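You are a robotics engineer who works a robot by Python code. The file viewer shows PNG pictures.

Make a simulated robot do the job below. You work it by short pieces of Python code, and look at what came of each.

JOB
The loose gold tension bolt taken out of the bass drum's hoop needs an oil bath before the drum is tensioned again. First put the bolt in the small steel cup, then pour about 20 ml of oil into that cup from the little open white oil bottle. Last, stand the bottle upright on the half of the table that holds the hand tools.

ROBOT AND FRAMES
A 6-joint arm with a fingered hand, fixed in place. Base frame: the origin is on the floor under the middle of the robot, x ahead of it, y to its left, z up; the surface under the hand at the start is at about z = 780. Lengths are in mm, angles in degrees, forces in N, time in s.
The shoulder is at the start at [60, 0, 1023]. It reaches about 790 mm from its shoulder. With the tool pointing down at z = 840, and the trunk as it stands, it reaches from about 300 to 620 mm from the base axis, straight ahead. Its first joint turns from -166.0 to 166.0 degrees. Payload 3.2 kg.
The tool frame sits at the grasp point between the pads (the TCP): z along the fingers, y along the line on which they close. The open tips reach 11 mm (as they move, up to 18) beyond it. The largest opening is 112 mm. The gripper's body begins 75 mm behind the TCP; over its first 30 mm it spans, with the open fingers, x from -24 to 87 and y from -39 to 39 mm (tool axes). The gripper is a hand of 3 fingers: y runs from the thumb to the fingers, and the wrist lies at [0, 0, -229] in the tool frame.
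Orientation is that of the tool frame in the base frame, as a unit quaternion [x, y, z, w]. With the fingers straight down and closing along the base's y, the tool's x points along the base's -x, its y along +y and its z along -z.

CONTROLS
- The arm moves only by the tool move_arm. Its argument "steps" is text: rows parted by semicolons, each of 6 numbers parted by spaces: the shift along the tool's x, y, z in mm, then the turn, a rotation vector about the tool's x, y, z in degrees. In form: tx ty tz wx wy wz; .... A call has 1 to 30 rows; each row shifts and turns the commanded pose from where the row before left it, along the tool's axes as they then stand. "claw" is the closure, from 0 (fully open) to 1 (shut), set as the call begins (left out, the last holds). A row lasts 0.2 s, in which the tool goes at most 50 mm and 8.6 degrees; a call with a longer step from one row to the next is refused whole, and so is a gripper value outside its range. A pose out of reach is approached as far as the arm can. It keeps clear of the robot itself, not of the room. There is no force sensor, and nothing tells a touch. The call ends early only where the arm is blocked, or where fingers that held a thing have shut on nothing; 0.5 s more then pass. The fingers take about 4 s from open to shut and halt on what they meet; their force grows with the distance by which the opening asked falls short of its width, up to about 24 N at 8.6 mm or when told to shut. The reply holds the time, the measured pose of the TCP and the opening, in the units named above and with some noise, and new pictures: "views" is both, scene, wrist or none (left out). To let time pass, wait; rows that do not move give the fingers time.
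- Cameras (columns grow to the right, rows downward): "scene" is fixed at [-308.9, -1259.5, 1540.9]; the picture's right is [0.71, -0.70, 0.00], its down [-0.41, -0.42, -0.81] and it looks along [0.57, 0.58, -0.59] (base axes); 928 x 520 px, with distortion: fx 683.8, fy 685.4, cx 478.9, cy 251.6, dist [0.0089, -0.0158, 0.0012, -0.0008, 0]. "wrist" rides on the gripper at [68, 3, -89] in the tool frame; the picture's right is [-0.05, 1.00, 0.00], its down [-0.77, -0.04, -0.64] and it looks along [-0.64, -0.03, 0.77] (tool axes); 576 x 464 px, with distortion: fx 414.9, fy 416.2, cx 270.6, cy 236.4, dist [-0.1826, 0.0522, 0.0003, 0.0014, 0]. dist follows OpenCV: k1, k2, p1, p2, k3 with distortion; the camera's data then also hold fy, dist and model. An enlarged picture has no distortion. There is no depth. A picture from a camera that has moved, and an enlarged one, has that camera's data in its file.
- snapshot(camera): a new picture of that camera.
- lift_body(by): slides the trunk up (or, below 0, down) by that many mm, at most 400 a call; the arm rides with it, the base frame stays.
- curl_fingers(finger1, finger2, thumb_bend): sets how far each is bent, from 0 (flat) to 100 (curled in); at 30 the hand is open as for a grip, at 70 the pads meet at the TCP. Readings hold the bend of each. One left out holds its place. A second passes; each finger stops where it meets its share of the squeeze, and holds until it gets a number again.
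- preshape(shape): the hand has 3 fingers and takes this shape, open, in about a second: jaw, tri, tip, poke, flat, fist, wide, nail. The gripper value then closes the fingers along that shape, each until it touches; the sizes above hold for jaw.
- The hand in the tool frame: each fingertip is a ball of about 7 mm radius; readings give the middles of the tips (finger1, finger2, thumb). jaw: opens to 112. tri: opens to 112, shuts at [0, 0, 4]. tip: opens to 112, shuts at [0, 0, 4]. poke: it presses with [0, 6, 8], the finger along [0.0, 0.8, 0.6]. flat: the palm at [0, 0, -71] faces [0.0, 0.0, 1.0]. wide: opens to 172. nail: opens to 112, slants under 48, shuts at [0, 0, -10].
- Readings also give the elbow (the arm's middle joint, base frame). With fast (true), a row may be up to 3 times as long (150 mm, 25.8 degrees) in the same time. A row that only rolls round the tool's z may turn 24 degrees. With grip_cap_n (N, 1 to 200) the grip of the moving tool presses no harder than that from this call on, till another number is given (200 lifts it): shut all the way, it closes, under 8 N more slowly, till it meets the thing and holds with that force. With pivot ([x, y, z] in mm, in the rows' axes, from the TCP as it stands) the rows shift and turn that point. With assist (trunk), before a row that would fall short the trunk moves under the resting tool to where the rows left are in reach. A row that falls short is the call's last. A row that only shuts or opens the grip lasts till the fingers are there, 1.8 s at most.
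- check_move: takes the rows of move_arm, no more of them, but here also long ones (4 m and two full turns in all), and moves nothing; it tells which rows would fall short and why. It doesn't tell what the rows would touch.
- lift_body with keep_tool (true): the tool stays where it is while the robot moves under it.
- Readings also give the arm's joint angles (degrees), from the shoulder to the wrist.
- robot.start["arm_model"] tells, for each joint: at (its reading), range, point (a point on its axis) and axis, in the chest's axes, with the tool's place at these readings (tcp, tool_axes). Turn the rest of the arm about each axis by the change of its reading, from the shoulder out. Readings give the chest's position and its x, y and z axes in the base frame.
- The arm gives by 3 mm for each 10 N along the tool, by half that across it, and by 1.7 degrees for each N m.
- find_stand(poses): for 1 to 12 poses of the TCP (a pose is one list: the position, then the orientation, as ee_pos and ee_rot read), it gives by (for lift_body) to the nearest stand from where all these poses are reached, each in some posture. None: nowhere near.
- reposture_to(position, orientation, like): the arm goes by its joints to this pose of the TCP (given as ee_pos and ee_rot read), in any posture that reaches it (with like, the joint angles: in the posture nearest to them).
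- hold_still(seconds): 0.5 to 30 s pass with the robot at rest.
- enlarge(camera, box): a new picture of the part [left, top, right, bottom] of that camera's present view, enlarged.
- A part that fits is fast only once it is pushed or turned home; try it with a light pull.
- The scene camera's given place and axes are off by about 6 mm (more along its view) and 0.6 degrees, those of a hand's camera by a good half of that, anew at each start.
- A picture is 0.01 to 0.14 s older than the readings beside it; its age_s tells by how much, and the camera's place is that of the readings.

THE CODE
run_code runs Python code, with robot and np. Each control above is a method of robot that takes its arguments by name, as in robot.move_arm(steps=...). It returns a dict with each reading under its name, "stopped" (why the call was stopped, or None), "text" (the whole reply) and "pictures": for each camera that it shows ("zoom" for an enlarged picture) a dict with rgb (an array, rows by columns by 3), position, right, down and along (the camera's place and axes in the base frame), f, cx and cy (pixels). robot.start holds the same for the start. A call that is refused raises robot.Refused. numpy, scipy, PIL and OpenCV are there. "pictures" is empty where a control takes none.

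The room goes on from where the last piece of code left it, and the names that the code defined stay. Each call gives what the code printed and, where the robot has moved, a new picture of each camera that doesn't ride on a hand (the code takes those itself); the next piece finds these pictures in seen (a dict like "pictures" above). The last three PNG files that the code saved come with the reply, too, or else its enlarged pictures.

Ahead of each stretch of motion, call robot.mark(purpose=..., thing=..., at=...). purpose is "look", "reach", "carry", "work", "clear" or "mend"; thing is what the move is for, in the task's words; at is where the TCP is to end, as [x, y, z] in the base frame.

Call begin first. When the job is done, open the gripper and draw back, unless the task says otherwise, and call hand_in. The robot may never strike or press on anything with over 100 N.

Request:
begin()

```text
The code runs in /workdir/runs/start0.
t: 0.0
ee_pos: [137.6, -303.0, 1134.9]
ee_rot: [0.0, 1.0, 0.0, 0.0]
opening: 112.1
shape: jaw
bend: [30.0, 30.0, 30.0]
fingertips: [[10.5, 62.1, 5.0], [-10.0, 61.8, 3.9], [0.2, -62.8, 3.9]]
joint angles: [75.5, 3.7, 0.0, 83.3, -37.5, 113.9, 157.0]
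elbow: [71.3, -51.1, 1315.1]
trunk travel left (down, up): [-506.0, 84.0]
chest position: [-0.3, -0.2, 1024.2]
chest axes: [[1.0, 0.0, 0.0001], [0.0, 1.0, 0.0], [-0.0001, 0.0, 1.0]]
at 0 s; pictures: scene
```

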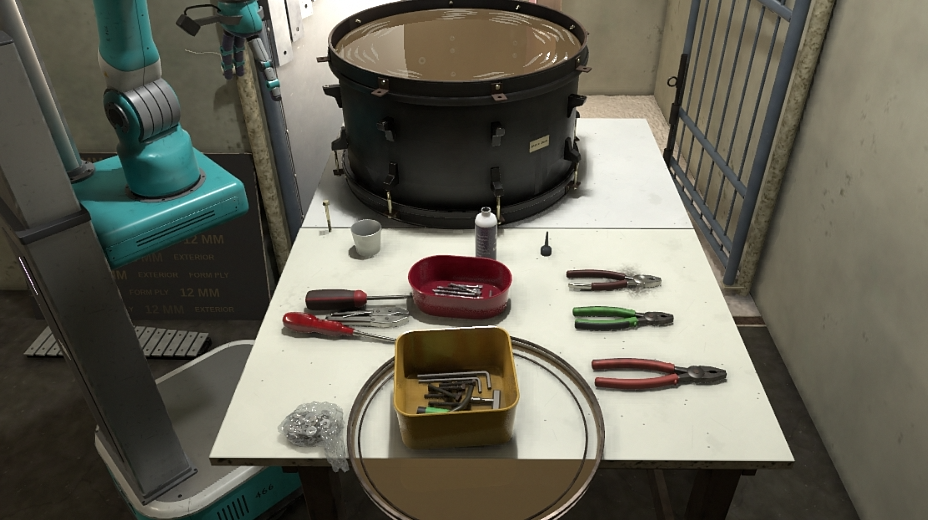

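```python
import numpy as np, cv2
from PIL import Image
print(robot.start.keys())
print(robot.start['arm_model'])
p=robot.start['pictures']['scene']
print({k:v for k,v in p.items() if k!='rgb'})
r1=robot.enlarge(camera='scene',box=[300,180,420,280])
r2=robot.enlarge(camera='scene',box=[440,190,580,290])
r3=robot.snapshot(camera='wrist')
for n,r in (('a',r1),('b',r2),('c',r3)):
    for k,v in r['pictures'].items():
        print(k,v['rgb'].shape,{kk:vv for kk,vv in v.items() if kk!='rgb'})
        Image.fromarray(v['rgb']).save(n+'.png')
```

```text
dict_keys(['stopped', 'text', 't', 'ee_pos', 'ee_rot', 'opening', 'shape', 'bend', 'fingertips', 'joint angles', 'elbow', 'trunk travel left (down, up)', 'chest position', 'chest axes', 'pictures', 'arm_model'])
{'at': [75.48, 3.68, 0.0, 83.28, -37.53, 113.86, 156.99], 'range': [[-164.0, 164.0], [-84.0, 118.0], [0.0, 0.0], [2.0, 147.0], [-164.0, 164.0], [-164.0, 164.0], [-172.0, 172.0]], 'point': [[60.1, 0.0, -152.2], [60.1, 0.0, 0.1], [61.5, -5.5, 88.6], [73.3, -51.1, 293.0], [93.8, -130.2, 331.3], [138.3, -301.9, 340.8], [138.3, -301.9, 270.8]], 'axis': [[-0.0001, 0.0, -1.0], [0.9681, 0.2507, -0.0001], [0.0, 0.0, 0.0], [0.9681, 0.2507, -0.0001], [0.2504, -0.9667, 0.0531], [0.797, -0.3384, -0.5002], [0.0, 0.0001, -1.0]], 'slides': [False, False, False, False, False, False, False], 'tcp': [138.3, -301.9, 112.0], 'tool_axes': [[-1.0, 0.0001, 0.0], [0.0001, 1.0, 0.0001], [0.0, 0.0001, -1.0]]}
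{'position': array([ -308.9, -1259.5,  1540.9]), 'right': array([ 0.715 , -0.6991,  0.    ]), 'down': array([-0.4098, -0.4191, -0.8102]), 'along': array([ 0.5664,  0.5793, -0.5862]), 'f': 683.8, 'cx': 478.9, 'cy': 251.6, 'fy': 685.4, 'dist': array([ 0.0089, -0.0158,  0.0012, -0.0008,  0.    ]), 'model': 'radial', 'age_s': 0.11}
zoom (518, 928, 3) {'position': array([ -308.9, -1259.5,  1540.9]), 'right': array([ 0.715 , -0.6991,  0.    ]), 'down': array([-0.4098, -0.4191, -0.8102]), 'along': array([ 0.5664,  0.5793, -0.5862]), 'f': 3551.8, 'cx': 1080.9, 'cy': 371.0, 'age_s': 0.11}
zoom (518, 928, 3) {'position': array([ -308.9, -1259.5,  1540.9]), 'right': array([ 0.715 , -0.6991,  0.    ]), 'down': array([-0.4098, -0.4191, -0.8102]), 'along': array([ 0.5664,  0.5793, -0.5862]), 'f': 3551.8, 'cx': 302.1, 'cy': 319.5, 'age_s': 0.11}
wrist (464, 576, 3) {'position': array([  70.1, -297.4, 1224.9]), 'right': array([4.730e-02, 9.989e-01, 3.000e-04]), 'down': array([ 0.7712, -0.0367,  0.6355]), 'along': array([ 0.6348, -0.0298, -0.7721]), 'f': 414.9, 'cx': 270.6, 'cy': 236.4, 'fy': 416.2, 'dist': array([-0.1826,  0.0522,  0.0003,  0.0014,  0.    ]), 'model': 'radial', 'age_s': 0.048}
at 0 s; pictures: a.png, b.png, c.png
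```

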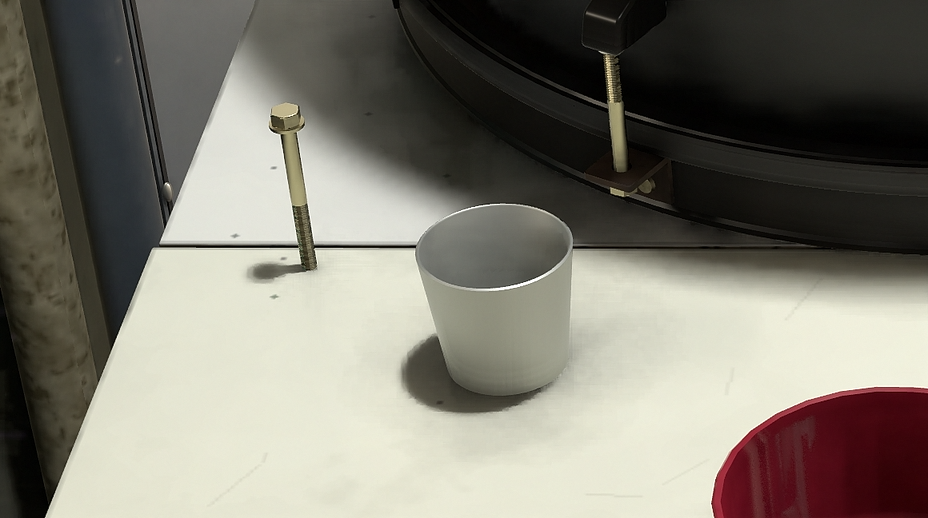

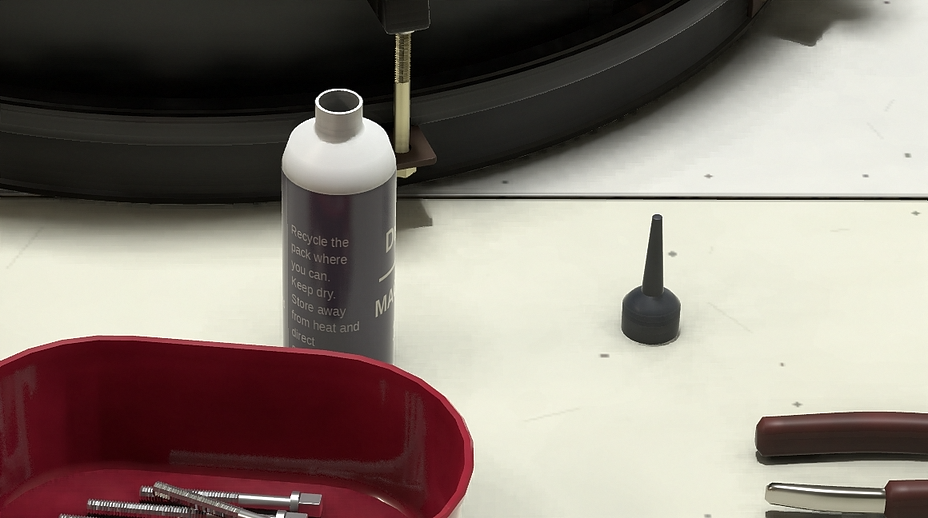

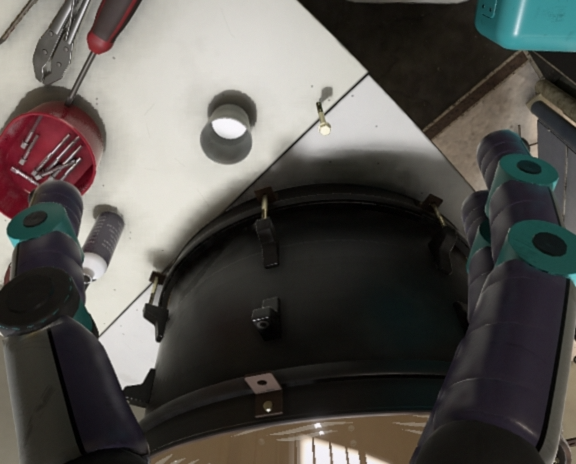

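```python
def ray(p,u,v):
    fx=p['f']; fy=p.get('fy',fx)
    K=np.array([[fx,0,p['cx']],[0,fy,p['cy']],[0,0,1.]])
    d=np.array(p.get('dist',np.zeros(5)),float)
    x,y=cv2.undistortPointsIter(np.array([[[u,v]]],float),K,d,None,None,(cv2.TERM_CRITERIA_COUNT|cv2.TERM_CRITERIA_EPS,50,1e-9))[0,0]
    r=x*np.array(p['right'])+y*np.array(p['down'])+np.array(p['along'])
    return np.array(p['position'],float),r/np.linalg.norm(r)
def onz(p,u,v,z=780):
    o,r=ray(p,u,v); return o+r*(z-o[2])/r[2]
def tri(*obs):
    A=np.zeros((3,3));b=np.zeros(3)
    rs=[ray(*o) for o in obs]
    for o,r in rs:
        M=np.eye(3)-np.outer(r,r);A+=M;b+=M@o
    X=np.linalg.solve(A,b)
    return X,[float(np.linalg.norm(np.cross(X-o,r))) for o,r in rs]
def proj(p,X):
    X=np.atleast_2d(np.array(X,float))-np.array(p['position'])
    C=np.stack([X@np.array(p['right']),X@np.array(p['down']),X@np.array(p['along'])],1)
    fx=p['f']; fy=p.get('fy',fx)
    K=np.array([[fx,0,p['cx']],[0,fy,p['cy']],[0,0,1.]])
    d=np.array(p.get('dist',np.zeros(5)),float)
    return cv2.projectPoints(C,np.zeros(3),np.zeros(3),K,d)[0][:,0]
def zoom(cam,box,name=None):
    z=robot.enlarge(camera=cam,box=box)['pictures']['zoom']
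    if name: Image.fromarray(z['rgb']).save(name+'.png')
    return z
np.set_printoptions(precision=1,suppress=True)
S0=robot.start['pictures']['scene']; Za=r1['pictures']['zoom']; Zb=r2['pictures']['zoom']; W0=r3['pictures']['wrist']
Wa=zoom('wrist',[190,70,350,180],'a')
Wb=zoom('wrist',[50,190,160,290],'b')
Zc=zoom('scene',[200,160,800,500],'c')
print(Wa['rgb'].shape,Wb['rgb'].shape)
```

```text
(461, 576, 3) (461, 576, 3)
at 0 s; pictures: a.png, b.png, c.png
```

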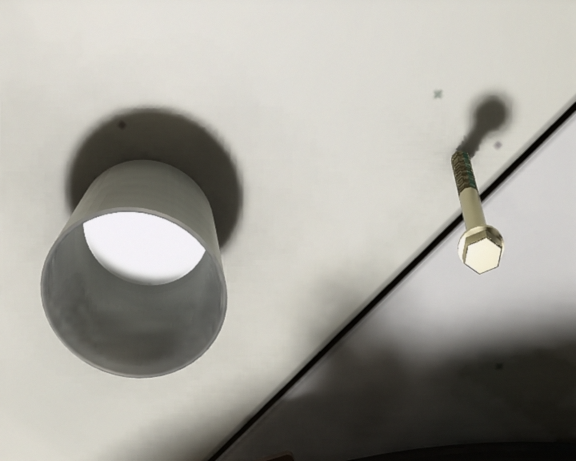

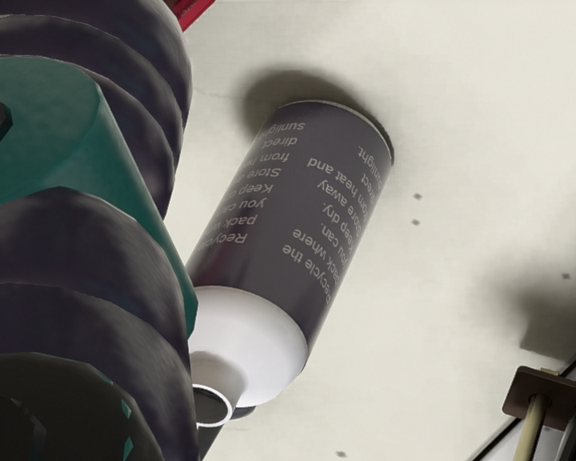

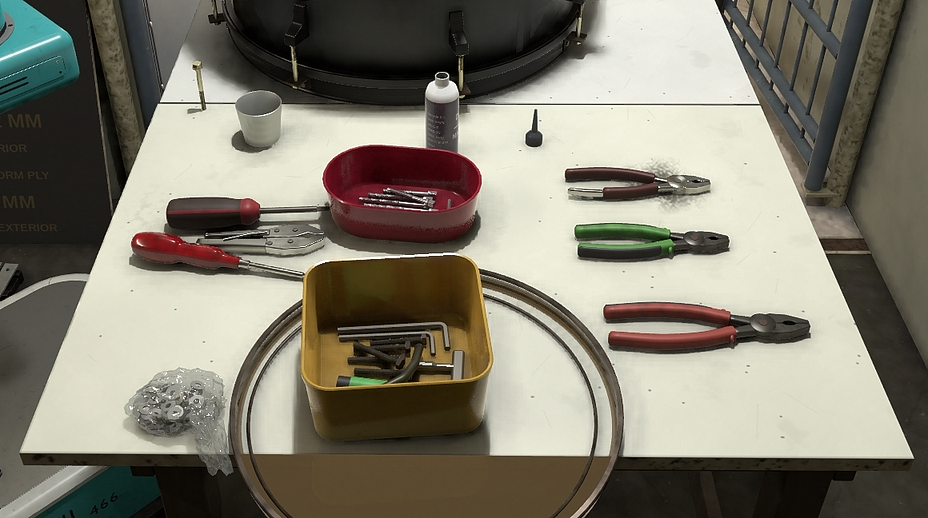

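```python
print('bolt top',tri((Za,285,110),(Wa,483,255)))
print('bolt foot',tri((Za,309,268),(Wa,460,156)), onz(Za,309,268), onz(Wa,460,156))
print('speck1',tri((Za,274,296.5),(Wa,438,94)), onz(Za,274,296.5), onz(Wa,438,94))
print('speck2',tri((Za,283.5,258.5),(Wa,498,145)))
print('speck3',tri((Za,440,402.5),(Wa,122,125)),onz(Za,440,402.5),onz(Wa,122,125))
print('cup rim',tri((Za,494.5,246.5),(Wa,134,292)))
print('bottle mouth',tri((Zb,339,101),(Wb,207,405)))
print('seam corner',tri((Za,155,246),(W0,369,73)))
for n,(u,v) in dict(FL=(210,459),FR=(793,462),ML=(298,229),MR=(693,229),BR=(645,119),cap=(546,253)).items():
    print(n,onz(S0,u,v))
```

```text
bolt top (array([ 256. , -253.2,  848. ]), [7.5131480003627145, 7.513148000362754])
bolt foot (array([ 254.9, -253.8,  778.6]), [7.869176188552064, 7.869176188552096]) [ 262.9 -254.3  780. ] [ 246.2 -252.1  780. ]
speck1 (array([ 234.4, -261.3,  779.5]), [7.620070290816044, 7.620070290815979]) [ 242.6 -261.   780. ] [ 226.4 -259.4  780. ]
speck2 (array([ 251.6, -241.9,  779. ]), [7.707863591078546, 7.7078635910787225])
speck3 (array([ 239.4, -359.8,  779. ]), [7.446390758664508, 7.4463907586643545]) [ 247.3 -359.7  780. ] [ 231.4 -357.4  780. ]
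cup rim (array([ 272.8, -355.6,  827.9]), [7.824081206604483, 7.824081206604473])
bottle mouth (array([ 410.2, -537.2,  888.6]), [6.334790700756858, 6.3347907007567965])
seam corner (array([ 221.2, -199.5,  779.4]), [7.877333845996843, 7.877333845996938])
FL [-160.  -593.4  780. ]
FR [  392.5 -1140.9   780. ]
ML [ 222.9 -201.5  780. ]
MR [ 784.5 -750.4  780. ]
BR [1143.5 -390.1  780. ]
cap [ 514.  -599.6  780. ]
at 0 s; pictures: none, as the robot has not moved
```

```python
Zh=zoom('scene',[160,0,330,110],'a')
Zd=zoom('scene',[300,0,620,240],'b')
Image.fromarray(cv2.resize(W0['rgb'],None,fx=2,fy=2,interpolation=cv2.INTER_CUBIC)).save('c.png')
from scipy.spatial.transform import Rotation as Rot
from scipy.optimize import least_squares
AM=robot.start['arm_model']
def fk(q,chest=(0,0,1023.)):
    R=np.eye(3);t=np.zeros(3);pts=[]
    for i in range(7):
        p=np.array(AM['point'][i]);a=np.array(AM['axis'][i])
        pts.append(R@p+t+chest)
        if np.linalg.norm(a)<.5: continue
        Ri=Rot.from_rotvec(a/np.linalg.norm(a)*np.radians(q[i]-AM['at'][i])).as_matrix()
        t=t+R@(p-Ri@p);R=R@Ri
    return R@np.array(AM['tcp'])+t+chest,R@np.array(AM['tool_axes']).T,np.array(pts)
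def ik(P,R,q0,chest=(0,0,1023.)):
    idx=[0,1,3,4,5,6]
    def f(x):
        q=np.zeros(7);q[idx]=x
        p,r,_=fk(q,chest)
        return np.r_[p-P,200*Rot.from_matrix(r@R.T).as_rotvec()]
    lo=np.array(AM['range'])[idx,0];hi=np.array(AM['range'])[idx,1]
    s=least_squares(f,np.clip(np.array(q0)[idx],lo+.01,hi-.01),bounds=(lo,hi))
    q=np.zeros(7);q[idx]=s.x
    return q,np.linalg.norm(s.fun)
print(fk(AM['at']))
for e in (2,60,100,120,147):
    pts=fk([0,0,0,e,0,0,0])[2]; print(e,np.linalg.norm(pts[5]-pts[1]))
```

```text
(array([ 138.3, -301.9, 1135. ]), array([[-1.,  0.,  0.],
       [ 0.,  1.,  0.],
       [ 0.,  0., -1.]]), array([[  60.1,    0. ,  870.8],
       [  60.1,    0. , 1023.1],
       [  61.5,   -5.5, 1111.6],
       [  73.3,  -51.1, 1316. ],
       [  93.8, -130.2, 1354.3],
       [ 138.3, -301.9, 1363.8],
       [ 138.3, -301.9, 1293.8]]))
2 558.04007876808
60 516.5459633542908
100 410.83231505411874
120 338.5614708965789
147 225.67972127702518
at 0 s; pictures: a.png, b.png, c.png
```

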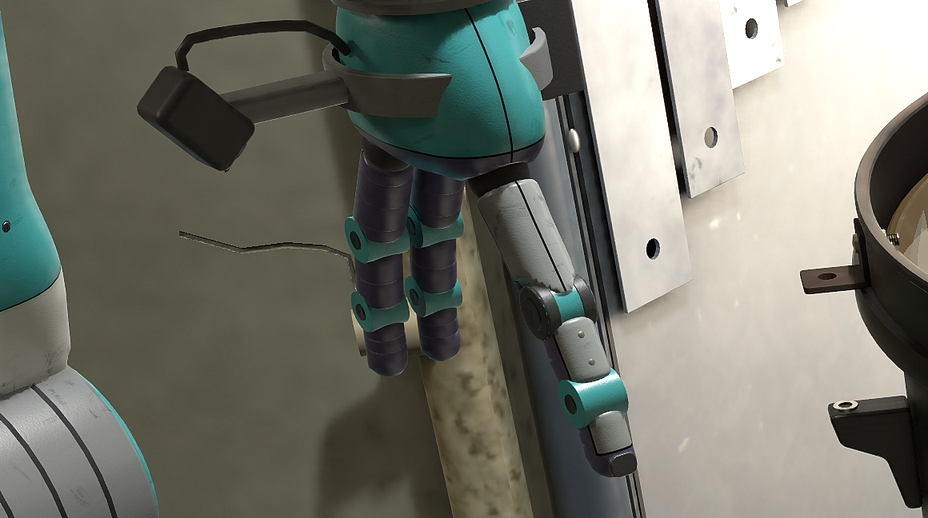

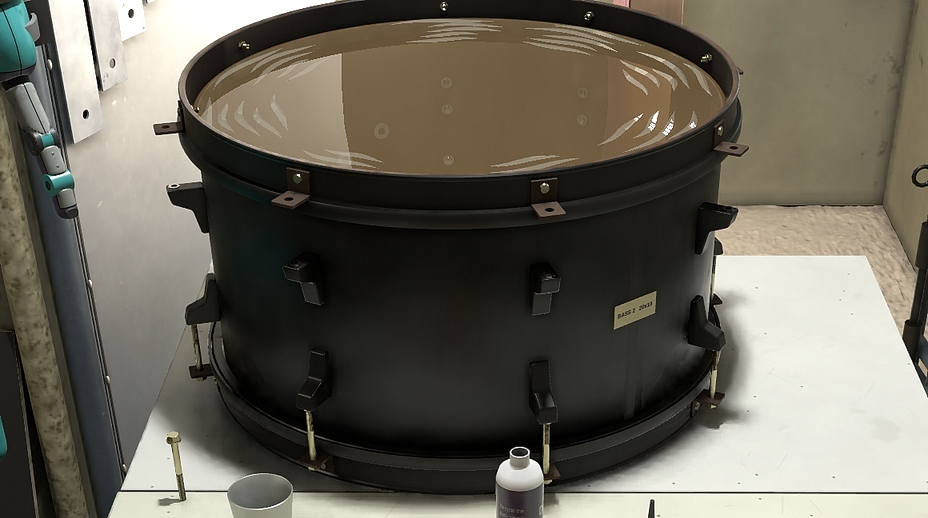

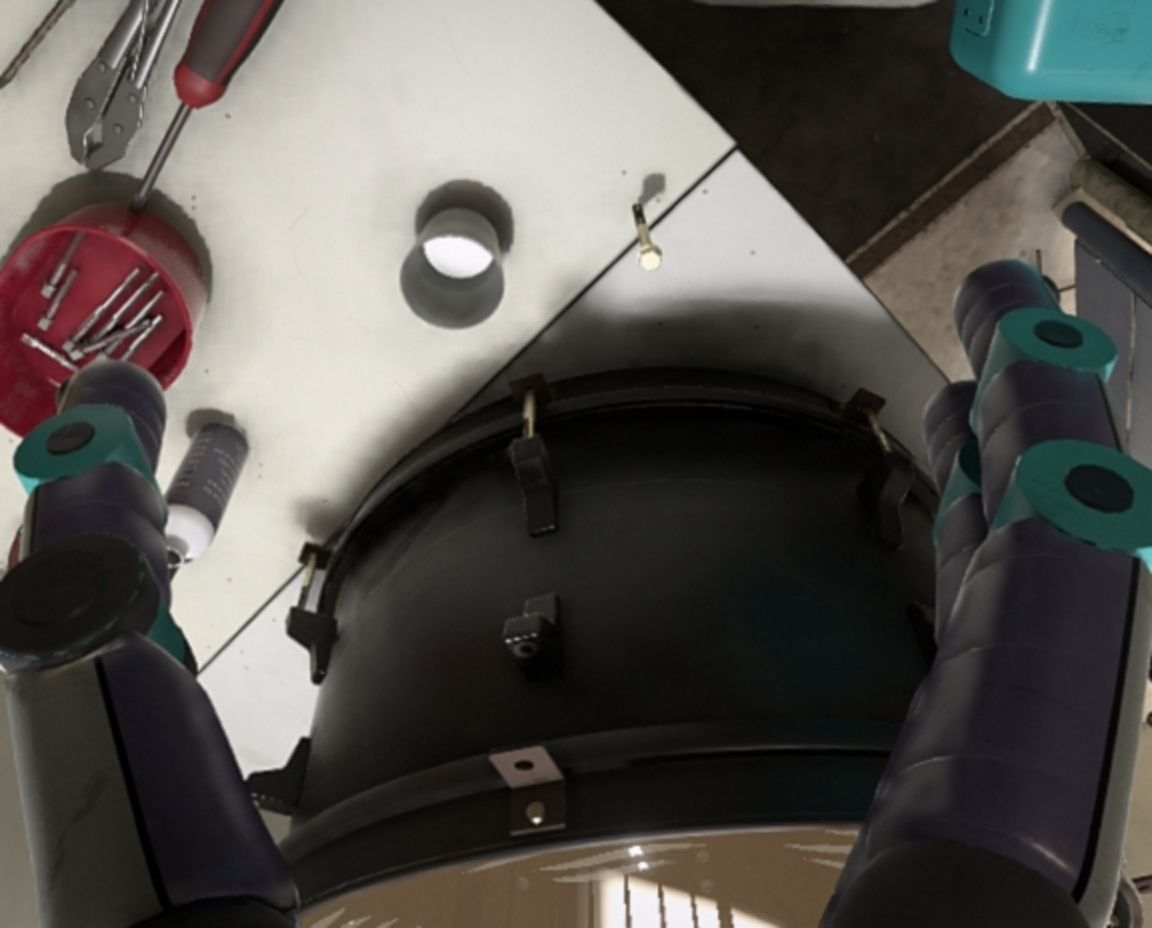

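```python
def pose(r): return np.array(r['ee_pos'],float),Rot.from_quat(r['ee_rot']).as_matrix()
print(r3.keys())
print(r3['text'])
def circ(c,r,n=60,ax=(0,0,1)):
    ax=np.array(ax,float);ax/=np.linalg.norm(ax)
    e1=np.cross(ax,[0,1,0] if abs(ax[1])<.9 else [1,0,0]);e1/=np.linalg.norm(e1);e2=np.cross(ax,e1)
    t=np.linspace(0,2*np.pi,n)
    return np.array(c)+r*(np.outer(np.cos(t),e1)+np.outer(np.sin(t),e2))
def overlay(p,curves,name,s=1,col=(255,0,0)):
    im=cv2.resize(p['rgb'],None,fx=s,fy=s,interpolation=cv2.INTER_CUBIC).copy()
    for c in curves:
        uv=(proj(p,c)+.5)*s-.5
        cv2.polylines(im,[np.round(np.clip(uv,-1e4,1e4)*16).astype(np.int32)],False,col,1,cv2.LINE_AA,4)
    Image.fromarray(im).save(name+'.png')
P0,R0=pose(robot.start)
tips=np.array([[10,62.5,4],[-10,62.5,4],[0,-63.5,3.3]])@R0.T+P0
overlay(Zh,[circ(t,7,ax=t-Zh['position']) for t in tips],'a')
overlay(W0,[circ(t,7,ax=t-W0['position']) for t in tips],'b',2)
for i in range(4):
    w=robot.snapshot(camera='wrist')['pictures']['wrist']; print(w['position'],np.round(w['along'],4).tolist())
print('top bracket',tri((Zd,290,199),(W0,262,382.5)))
print('low bracket',tri((Zd,314,463),(W0,264,196)), tri((Zd,547,474),(W0,157,278)))
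```

```text
dict_keys(['stopped', 'text', 'taken', 'pictures'])
taken
[  70.1 -297.4 1224.9] [0.6348, -0.0298, -0.7721]
[  70.1 -297.4 1224.9] [0.6348, -0.0298, -0.7721]
[  70.1 -297.4 1224.9] [0.6348, -0.0298, -0.7721]
[  70.1 -297.4 1224.9] [0.6348, -0.0298, -0.7721]
top bracket (array([ 364.3, -317.7, 1055.1]), [5.079881132532096, 5.07988113253219])
low bracket (array([ 360.2, -319.8,  802.1]), [5.647596063377898, 5.647596063377991]) (array([ 496.6, -485.6,  803.4]), [6.7457966341220015, 6.745796634121939])
at 0 s; pictures: a.png, b.png
```

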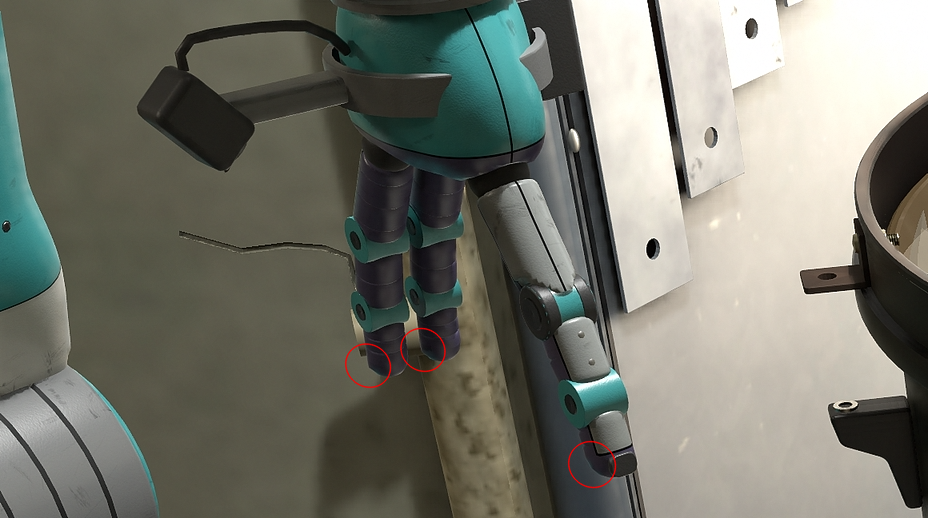

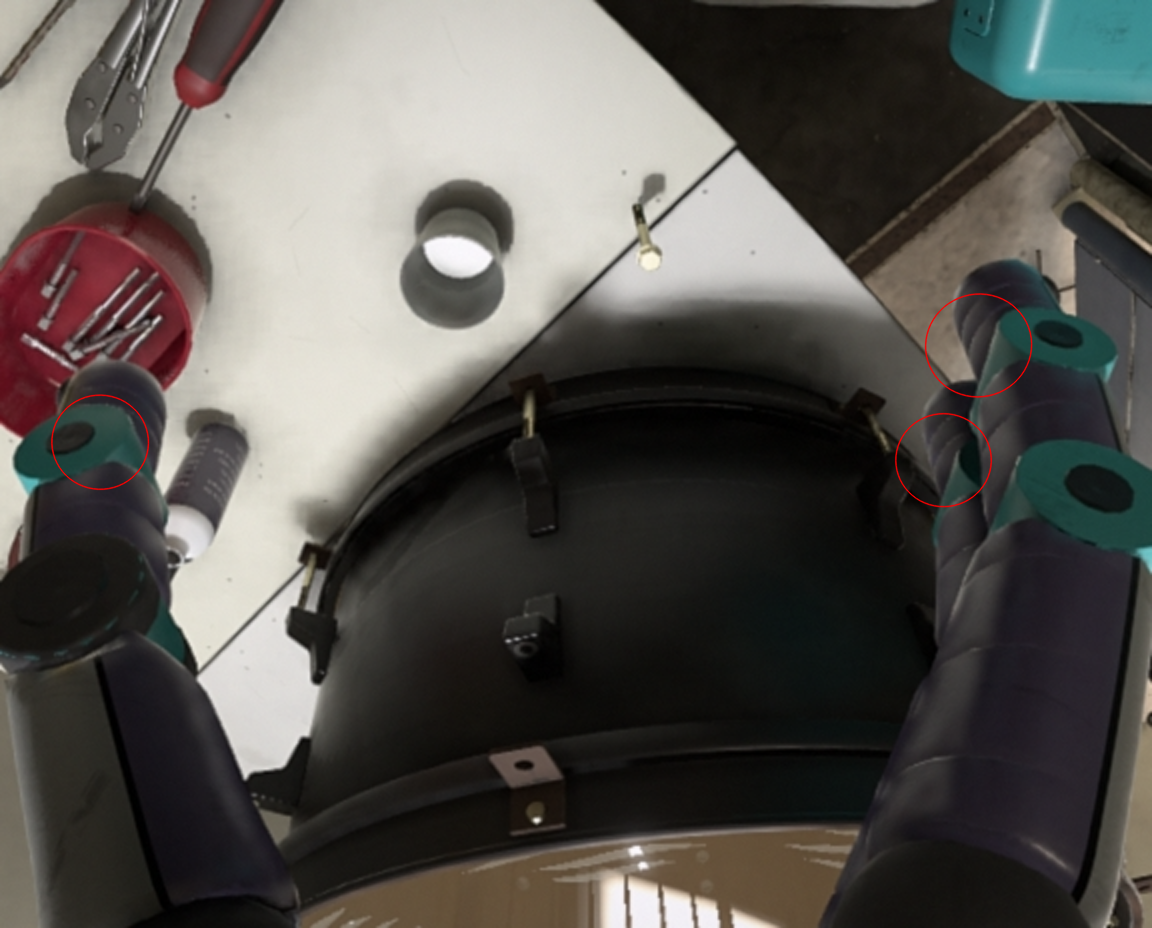

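```python
DEL={'s':np.zeros(6),'w':np.zeros(6)}
def kind(p): return 's' if p['position'][1]<-1200 else 'w'
def key(p): return tuple(np.round(p['position'],1))
PN={}
def cor(p,d=None,pn=None):
    d=DEL[kind(p)] if d is None else d
    pn=PN.get(key(p),np.zeros(6)) if pn is None else pn
    R=np.stack([p['right'],p['down'],p['along']],1)
    R2=R@Rot.from_rotvec(np.radians(d[3:]+pn[3:])).as_matrix()
    q=dict(p);q['position']=np.array(p['position'])+R@d[:3]+pn[:3]
    q['right'],q['down'],q['along']=R2.T
    return q
OBS={ # name: [(pic,u,v,sigma px)]
'bolt_top':[(Za,285,110,2),(Wa,483,255,2)],
'T_bolt_foot':[(Za,309,267,2),(Wa,460,158,3)],
'T_s1':[(Za,274,296.5,1),(Wa,438,94,1)],
'T_s2':[(Za,283.5,258.5,1),(Wa,498,145,1)],
'T_s3':[(Za,440,402.5,1),(Wa,122,125,1)],
'T_s4':[(Za,235,235.5,1),(W0,376,126,1)][:1],
'cup_rim':[(Za,494.5,246.5,2),(Wa,134,292,3)],
'mouth':[(Zb,339,101,2),(Wb,207,405,4)],
'br_top':[(Zd,290,199,1.5),(W0,262,382.5,1)],
'br_low1':[(Zd,314,463,3),(W0,264,196,2)],
'br_low2':[(Zd,547,474,3),(W0,157,278,2)],
}
del OBS['T_s4']
KNOWN=[(tips[0],Zh,387,355,3),(tips[1],Zh,440,341,3),(tips[2],Zh,609,454,3),
       (tips[0],W0,502,154,3),(tips[1],W0,484,213,3),(tips[2],W0,59,203,3)]
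PTS={}
def BA(verbose=True):
    global ZT
    names=list(OBS)
    keys=sorted({key(o[0]) for n in names for o in OBS[n] if kind(o[0])=='w'})
    X0=[PTS[n] if n in PTS else tri(*[(cor(o[0]),o[1],o[2]) for o in OBS[n]])[0] for n in names]
    x0=np.r_[DEL['s'],DEL['w'],780,np.zeros(6*len(keys)),np.ravel(X0)]
    def f(x,rep=False):
        D={'s':x[:6],'w':x[6:12]};zt=x[12]
        pn={k:x[13+6*i:19+6*i] for i,k in enumerate(keys)}
        X=x[13+6*len(keys):].reshape(-1,3)
        r=[D['s']/[6,6,10,.5,.5,.5],D['w']/[3.5,3.5,5,.35,.35,.35],[(zt-780)/3]]
        r+=[v/[.6,.6,.6,.08,.08,.08] for v in pn.values()]
        cache={}
        def c(p):
            if id(p) not in cache: cache[id(p)]=cor(p,D[kind(p)],pn.get(key(p),np.zeros(6)))
            return cache[id(p)]
        for n,Xi in zip(names,X):
            es=[]
            for p,u,v,s in OBS[n]:
                e=proj(c(p),Xi)[0]-[u,v];r.append(e/s);es.append(e)
            if n.startswith('T_'): r.append([(Xi[2]-zt)/.3])
            if rep: print(n,Xi,*es)
        for Xi,p,u,v,s in KNOWN:
            e=proj(c(p),Xi)[0]-[u,v];r.append(e/s)
            if rep: print('known',kind(p),e)
        return np.concatenate(r)
    s=least_squares(f,x0,loss='soft_l1',f_scale=2)
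    x=s.x;DEL['s']=x[:6];DEL['w']=x[6:12];ZT=x[12]
    for i,k in enumerate(keys): PN[k]=x[13+6*i:19+6*i]
    for n,Xi in zip(names,x[13+6*len(keys):].reshape(-1,3)): PTS[n]=Xi
    if verbose:
        f(x,True);print(np.round(DEL['s'],2).tolist(),np.round(DEL['w'],2).tolist(),ZT,[np.round(v,2).tolist() for v in PN.values()])
BA()
```

```text
bolt_top [ 253.5 -256.   850. ] [-0.3  0.2] [-0.1  0.3]
T_bolt_foot [ 253.2 -256.1  780.3] [0. 0.] [ 0. -0.]
T_s1 [ 232.7 -263.4  780.4] [ 0.1 -0. ] [ 0.1 -0.1]
T_s2 [ 249.6 -244.3  780.3] [-0.1 -0.2] [-0.1  0. ]
T_s3 [ 237.6 -361.9  780.4] [0.1 0.1] [ 0.1 -0.1]
cup_rim [ 270.5 -357.9  830.3] [-0.9  0.8] [-0.4  2.3]
mouth [ 406.3 -537.9  891.7] [ 0.1 -0.1] [ 0.  -0.4]
br_top [ 356.5 -321.3 1059.5] [-0.   0.1] [0. 0.]
br_low1 [ 356.4 -322.8  806.1] [ 1.4 -1.5] [ 0.1 -1.2]
br_low2 [ 491.4 -487.1  807.6] [ 0.1 -0.1] [ 0.  -0.1]
known s [-0.7  0.8]
known s [ 0.8 -1. ]
known s [ 0.5 -0.2]
known w [ 0.1 -0.1]
known w [-0.3 -0.1]
known w [-0.4  0.4]
[-0.24, 1.48, -2.42, -0.15, -0.26, 0.04] [-3.23, 4.53, 1.28, -0.16, -0.08, -0.01] 780.3459269102042 [[0.09, -0.09, 0.06, -0.01, -0.0, -0.0]]
at 0 s; pictures: none, as the robot has not moved
```

```python
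def fitcirc(obs,x0,fixz=None):
    def f(x):
        z=x[2] if fixz is None else fixz
        return [np.linalg.norm(onz(cor(p),u,v,z)[:2]-x[:2])-x[3] for p,u,v in obs]+[1e-3*(x[2]-x0[2])]
    s=least_squares(f,x0);return s.x,np.abs(s.fun).max()
cup,e=fitcirc([(Za,415.5,250),(Za,573.5,241),(Za,497,203.5),(Za,492,290),(Wa,41,286),(Wa,228,298),(Wa,132,206),(Wa,136,377.5)],[270,-358,830,28]);print('cup',cup,e)
cb,e=fitcirc([(Za,505,395.5),(Za,455,380),(Za,555,379),(Wa,143,159),(Wa,100,177),(Wa,186,177)],[270,-358,780,22],780.3);print('cup base',cb,e)
cf,e=fitcirc([(Wa,84,228),(Wa,150,285),(Wa,204,252),(Wa,105,267)],[270,-358,783,22],783);print('cup floor',cf,e)
dr,e=fitcirc([(Zd,178,92),(Zd,740,85),(Zd,450,176),(Zd,300,161),(Zd,620,160),(W0,288,412),(W0,200,430),(W0,400,406)],[560,-240,1090,270]);print('drum',dr,e)
db,e=fitcirc([(Zd,460,494),(Zd,250,440),(Zd,660,452),(Zd,380,488),(Zd,600,477)],[560,-240,780,270],780);print('drum base',db,e)
print('red tray rim pt',tri((Zc,323,180),(W0,48,112)))
for u,v in [(323,180),(335,157),(370,146),(440,150),(470,158),(481,180),(440,212),(370,207)]: print(onz(cor(Zc),u,v,835))
bo=PTS['mouth']
cv=[circ([bo[0],bo[1],z],r) for z,r in ((780.3,18.5),(866,18.5),(873,17.5),(882,7.6),(891.7,7.6))]
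overlay(cor(Zb),cv,'a');overlay(cor(Wb),cv,'b')
overlay(cor(Zd),[circ(dr[:3],dr[3]),circ([db[0],db[1],780],db[3]),circ(cup[:3],cup[3])],'c')
```

```text
cup [ 271.  -357.6  830.4   28. ] 0.26285867905866667
cup base [ 270.9 -358.2  780.    21.6] 0.5157743424998706
cup floor [ 270.4 -357.7  783.    20.3] 0.10093316343469994
drum [ 612.7 -245.4 1087.1  260. ] 7.708047192683864
drum base [ 637.1 -229.2  780.   278.7] 1.329585390959437
red tray rim pt (array([ 222.2, -538.1,  838.1]), [9.715795419130538, 9.71579541913064])
[ 227.6 -534.2  835. ]
[ 263.8 -511.3  835. ]
[ 305.7 -523.2  835. ]
[ 357.2 -584.4  835. ]
[ 370.7 -618.6  835. ]
[ 350.7 -654.7  835. ]
[ 280.8 -662.1  835. ]
[ 233.7 -604.6  835. ]
at 0 s; pictures: a.png, b.png, c.png
```

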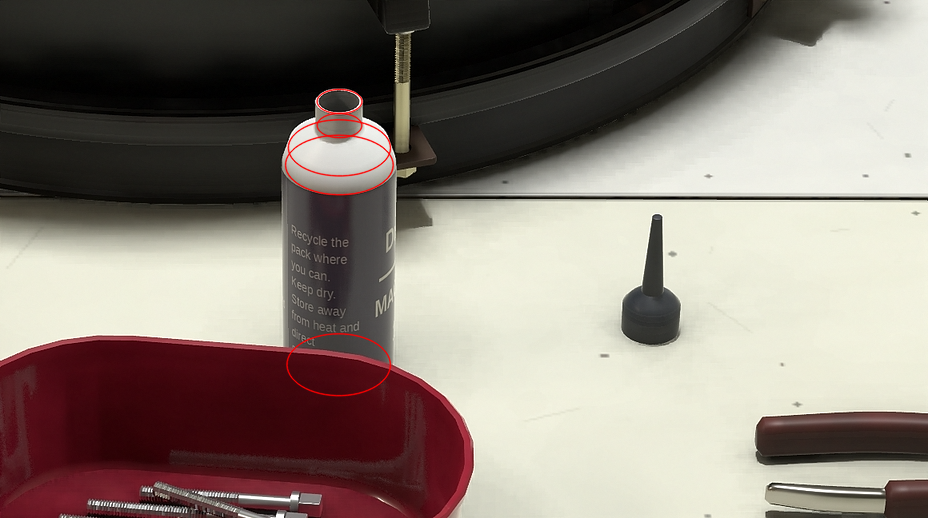

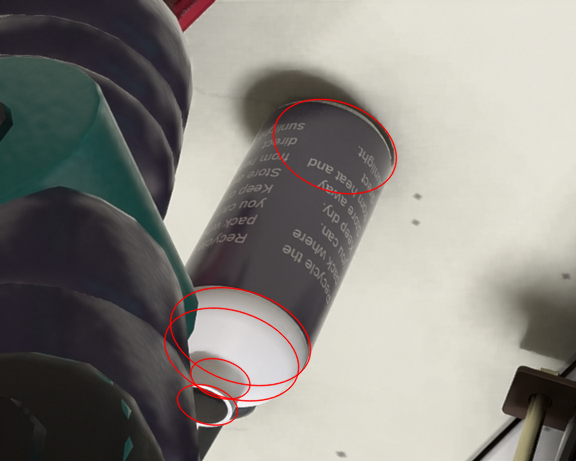

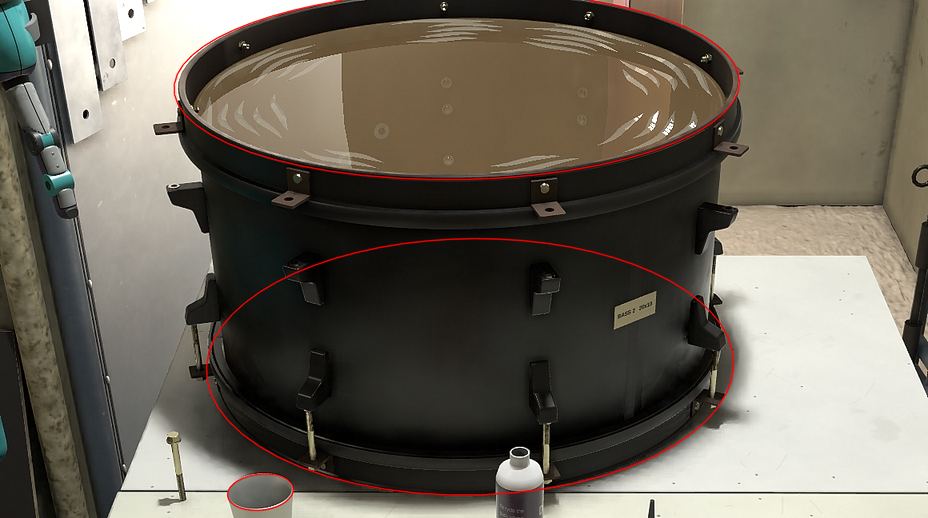

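```python
CUP=np.array([270.8,-357.8,780.3]);DRUM=np.array([622,-239.]);BOT=np.array([406,-538,780.3])
def az(a): return np.array([np.cos(np.radians(a)),np.sin(np.radians(a)),0.])
UP=np.array([0,0,1.])
def toolR(head,pitch):
    h=az(head);p=np.radians(pitch)
    z=np.cos(p)*h-np.sin(p)*UP;x=np.sin(p)*h+np.cos(p)*UP
    return np.stack([x,np.cross(z,x),z],1)
def tilt(psi,th): return Rot.from_rotvec(np.cross(UP,az(psi))*np.radians(th)).as_matrix()
Wc=cor(W0)
CAMP=R0.T@(Wc['position']-P0);CAMR=R0.T@np.stack([Wc['right'],Wc['down'],Wc['along']],1);print(CAMP)
def wcam(P,R):
    q=dict(W0);q['position']=P+R@CAMP;q['right'],q['down'],q['along']=(R@CAMR).T;return q
HB=111.4
def brad(h): return np.interp(h,[0,87,93,102,102.1,HB],[19.5,19.5,18,8.5,7.8,7.8])
def lipheight(th,back,clear=6):
    t=np.radians(th);h=np.linspace(0,HB,200);a=h-HB;e=brad(h)-7.8
    x=a*np.sin(t)+e*np.cos(t)-back;z=a*np.cos(t)-e*np.sin(t)
    return -z[x>-28-clear*.7].min()+clear
def pourpose(chi,psi,th,p,hg,back=10,clear=6):
    T=tilt(psi,th);lip=CUP+[0,0,50+lipheight(th,back,clear)]-back*az(psi)
    P=lip-T@(7.8*az(psi)+(HB-hg)*UP)
    return P,T@toolR(chi,p),T
def inside(X,P,R,T,hg,wr):
    b=(X-P)@T;h=b[:,2]+hg
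    m=(h>0)&(h<HB)&(np.hypot(b[:,0],b[:,1])<brad(h))
    t=(X-P)@R
    m|=(t[:,2]<15)&(t[:,2]>-75)&(((t[:,1]>20+np.minimum(-t[:,2]*.4,10))&(t[:,1]<52)&(abs(t[:,0])<19))|((t[:,1]<-20-np.minimum(-t[:,2]*.4,10))&(t[:,1]>-52)&(abs(t[:,0])<10)))
    if not wr:
        m|=(t[:,2]<-70)&(t[:,2]>-229)&(np.hypot(t[:,0],t[:,1])<42)
        m|=(t[:,2]<-78)&(t[:,2]>-112)&(t[:,0]>0)&(t[:,0]<90)&(abs(t[:,1])<18)
    return m
def vis(cam,P,R,T,hg,wr,lv):
    C=circ(CUP+[0,0,lv],20+lv*.135,37)[:-1];o=cam['position'];n=0
    uv=proj(cam,C)
    for c,(u,v) in zip(C,uv):
        d=(o-c);L=np.linalg.norm(d);d/=L
        if d[2]<=0: continue
        x=c+d*(830.4-c[2])/d[2]
        if np.linalg.norm(x[:2]-CUP[:2])>27: continue
        if wr and not(0<u<576 and 0<v<464): continue
        if inside(c+np.outer(np.arange(0,min(L,250),2),d),P,R,T,hg,wr).any(): continue
        n+=10
    return n
for p,hg in ((15,65),(15,75),(25,75),(35,75)):
  for phi in (-75,-60,-45,45,60,75,90):
    s=''
    for th in (60,70,80,90):
        P,R,T=pourpose(0,phi,th,p,hg)
        s+=' %d:%d/%d/%d'%(th,vis(wcam(P,R),P,R,T,hg,True,5),vis(wcam(P,R),P,R,T,hg,True,11),vis(wcam(P,R),P,R,T,hg,True,17))
    print(p,hg,phi,s)
```

```text
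[ 63.3   2.1 -91.9]
15 65 -75  60:140/120/130 70:90/100/90 80:40/50/70 90:0/0/20
15 65 -60  60:120/100/90 70:100/90/100 80:50/70/80 90:10/30/40
15 65 -45  60:130/130/120 70:110/110/110 80:70/80/90 90:0/0/50
15 65 45  60:190/180/170 70:120/130/120 80:100/100/100 90:50/70/70
15 65 60  60:210/210/210 70:110/120/110 80:80/90/90 90:40/50/70
15 65 75  60:140/140/160 70:110/130/120 80:70/70/80 90:0/30/50
15 65 90  60:70/100/110 70:20/60/90 80:0/0/60 90:0/0/0
15 75 -75  60:100/100/100 70:120/120/100 80:70/80/90 90:0/0/50
15 75 -60  60:140/150/150 70:130/110/100 80:90/90/100 90:40/60/70
15 75 -45  60:180/160/130 70:130/140/140 80:100/110/110 90:60/80/80
15 75 45  60:270/280/280 70:160/150/160 80:120/120/130 90:80/100/100
15 75 60  60:180/180/190 70:190/160/150 80:110/110/120 90:70/80/90
15 75 75  60:130/130/130 70:140/160/160 80:90/110/120 90:0/50/70
15 75 90  60:80/80/90 70:40/90/110 80:0/0/60 90:0/0/0
25 75 -75  60:110/110/110 70:150/150/90 80:90/90/100 90:0/0/50
25 75 -60  60:170/150/110 70:130/130/130 80:80/100/110 90:40/50/70
25 75 -45  60:180/180/160 70:140/140/140 80:90/100/110 90:40/50/80
25 75 45  60:270/260/260 70:160/160/160 80:110/120/130 90:70/80/100
25 75 60  60:240/240/250 70:150/160/150 80:110/120/120 90:60/80/90
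25 75 75  60:180/150/140 70:150/160/180 80:120/130/130 90:0/60/90
25 75 90  60:90/80/80 70:80/110/130 80:0/60/100 90:0/0/0
35 75 -75  60:140/130/120 70:170/160/120 80:100/110/120 90:0/0/60
35 75 -60  60:170/150/130 70:140/140/150 80:90/90/110 90:30/60/70
35 75 -45  60:180/180/190 70:120/140/140 80:80/90/100 90:0/50/60
35 75 45  60:250/250/230 70:150/150/160 80:100/110/120 90:40/70/90
35 75 60  60:250/270/260 70:150/160/160 80:110/120/130 90:60/80/90
35 75 75  60:200/200/170 70:150/170/180 80:120/140/150 90:0/60/100
35 75 90  60:90/80/80 70:100/130/110 80:20/80/120 90:0/0/0
at 0 s; pictures: none, as the robot has not moved
```

```python
from scipy.spatial.transform import Slerp
from math import comb
CMD=[np.array([138.2,-302.1,1135.]),R0.copy()]
LOG=[]
def rows_for(path,start=None):
    P,R=start or CMD;rows=[]
    for P2,R2 in path:
        rows.append(np.r_[R.T@(P2-P),np.degrees(Rot.from_matrix(R.T@R2).as_rotvec())]);P,R=P2,R2
    return np.array(rows)
def txt(rows): return '; '.join(' '.join('%.3f'%v for v in r) for r in rows)
def ease(n,a=.3):
    t=(np.arange(n)+.5)/n;v=np.minimum(1,np.minimum(t,1-t)/a);v=np.sin(v*np.pi/2);return np.minimum(np.cumsum(v)/v.sum(),1)
def bez(pts,s):
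    n=len(pts)-1;return sum(comb(n,i)*s**i*(1-s)**(n-i)*np.array(p,float) for i,p in enumerate(pts))
def seg(P1,R1,n,via=(),start=None):
    P,R=start or CMD;sl=Slerp([0,1],Rot.from_matrix([R,R1]))
    return [(bez([P,*via,P1],s),sl(s).as_matrix()) for s in ease(n)]
def check(path):
    rw=rows_for(path);print('max step',np.linalg.norm(rw[:,:3],axis=1).max(),np.linalg.norm(rw[:,3:],axis=1).max())
    print(robot.check_move(steps=txt(rw))['text'])
def run(path,quiet=False,**kw):
    r=robot.move_arm(steps=txt(rows_for(path)),**kw)
    CMD[0],CMD[1]=np.array(path[-1][0],float),path[-1][1].copy()
    P,R=pose(r);LOG.append((CMD[0].copy(),CMD[1].copy(),r))
    if not quiet: print(r['text'])
    print('t',r['t'],'stopped',r['stopped'],'open',r['opening'],'err',P-CMD[0],np.round(np.degrees(Rot.from_matrix(R@CMD[1].T).as_rotvec()),2).tolist())
    return r
RB=toolR(270,90)
B=PTS['bolt_top']
tgt=np.array([B[0]-2,B[1],915])
path=seg(tgt,RB,16,via=[tgt+[-15,-5,90]])
check(path)
robot.mark(purpose='reach',thing='gold tension bolt',at=tgt.tolist())
r=run(path,claw=0.70,views='both')
W1=r['pictures']['wrist']
Image.fromarray(cv2.resize(W1['rgb'],None,fx=2,fy=2,interpolation=cv2.INTER_CUBIC)).save('a.png')
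Z1=zoom('scene',[250,140,410,245],'b')
Z1w=zoom('scene',[150,0,480,200],'c')
```

```text
max step 23.629300720408626 7.176799034110635
every row is in reach
fingertips at the last pose, as now bent (base frame): [[190.0, -266.0, 910.0], [190.0, -246.0, 910.0], [315.0, -256.0, 911.0]]
t: 3.6
ee_pos: [252.0, -256.8, 915.4]
ee_rot: [0.707, -0.707, -0.001, 0.002]
opening: 33.5
shape: jaw
bend: [58.0, 58.0, 58.0]
fingertips: [[9.8, 23.1, 5.3], [-9.3, 24.0, 5.4], [0.0, -23.8, 3.4]]
joint angles: [52.9, 14.8, 0.0, 119.2, -14.5, 53.8, 113.1]
elbow: [124.8, -85.1, 1302.1]
joints allow a turn about the tool's z of: [60.0, -280.0]
trunk travel left (down, up): [-506.0, 84.0]
chest position: [-0.2, -0.2, 1024.2]
chest axes: [[1.0, 0.0, 0.0], [0.0, 1.0, 0.0], [0.0, 0.0, 1.0]]
t 3.6 stopped None open 33.5 err [ 0.5 -0.8  0.4] [-0.08, 0.24, 0.0]
at 4 s; pictures: scene, a.png, b.png, c.png
```

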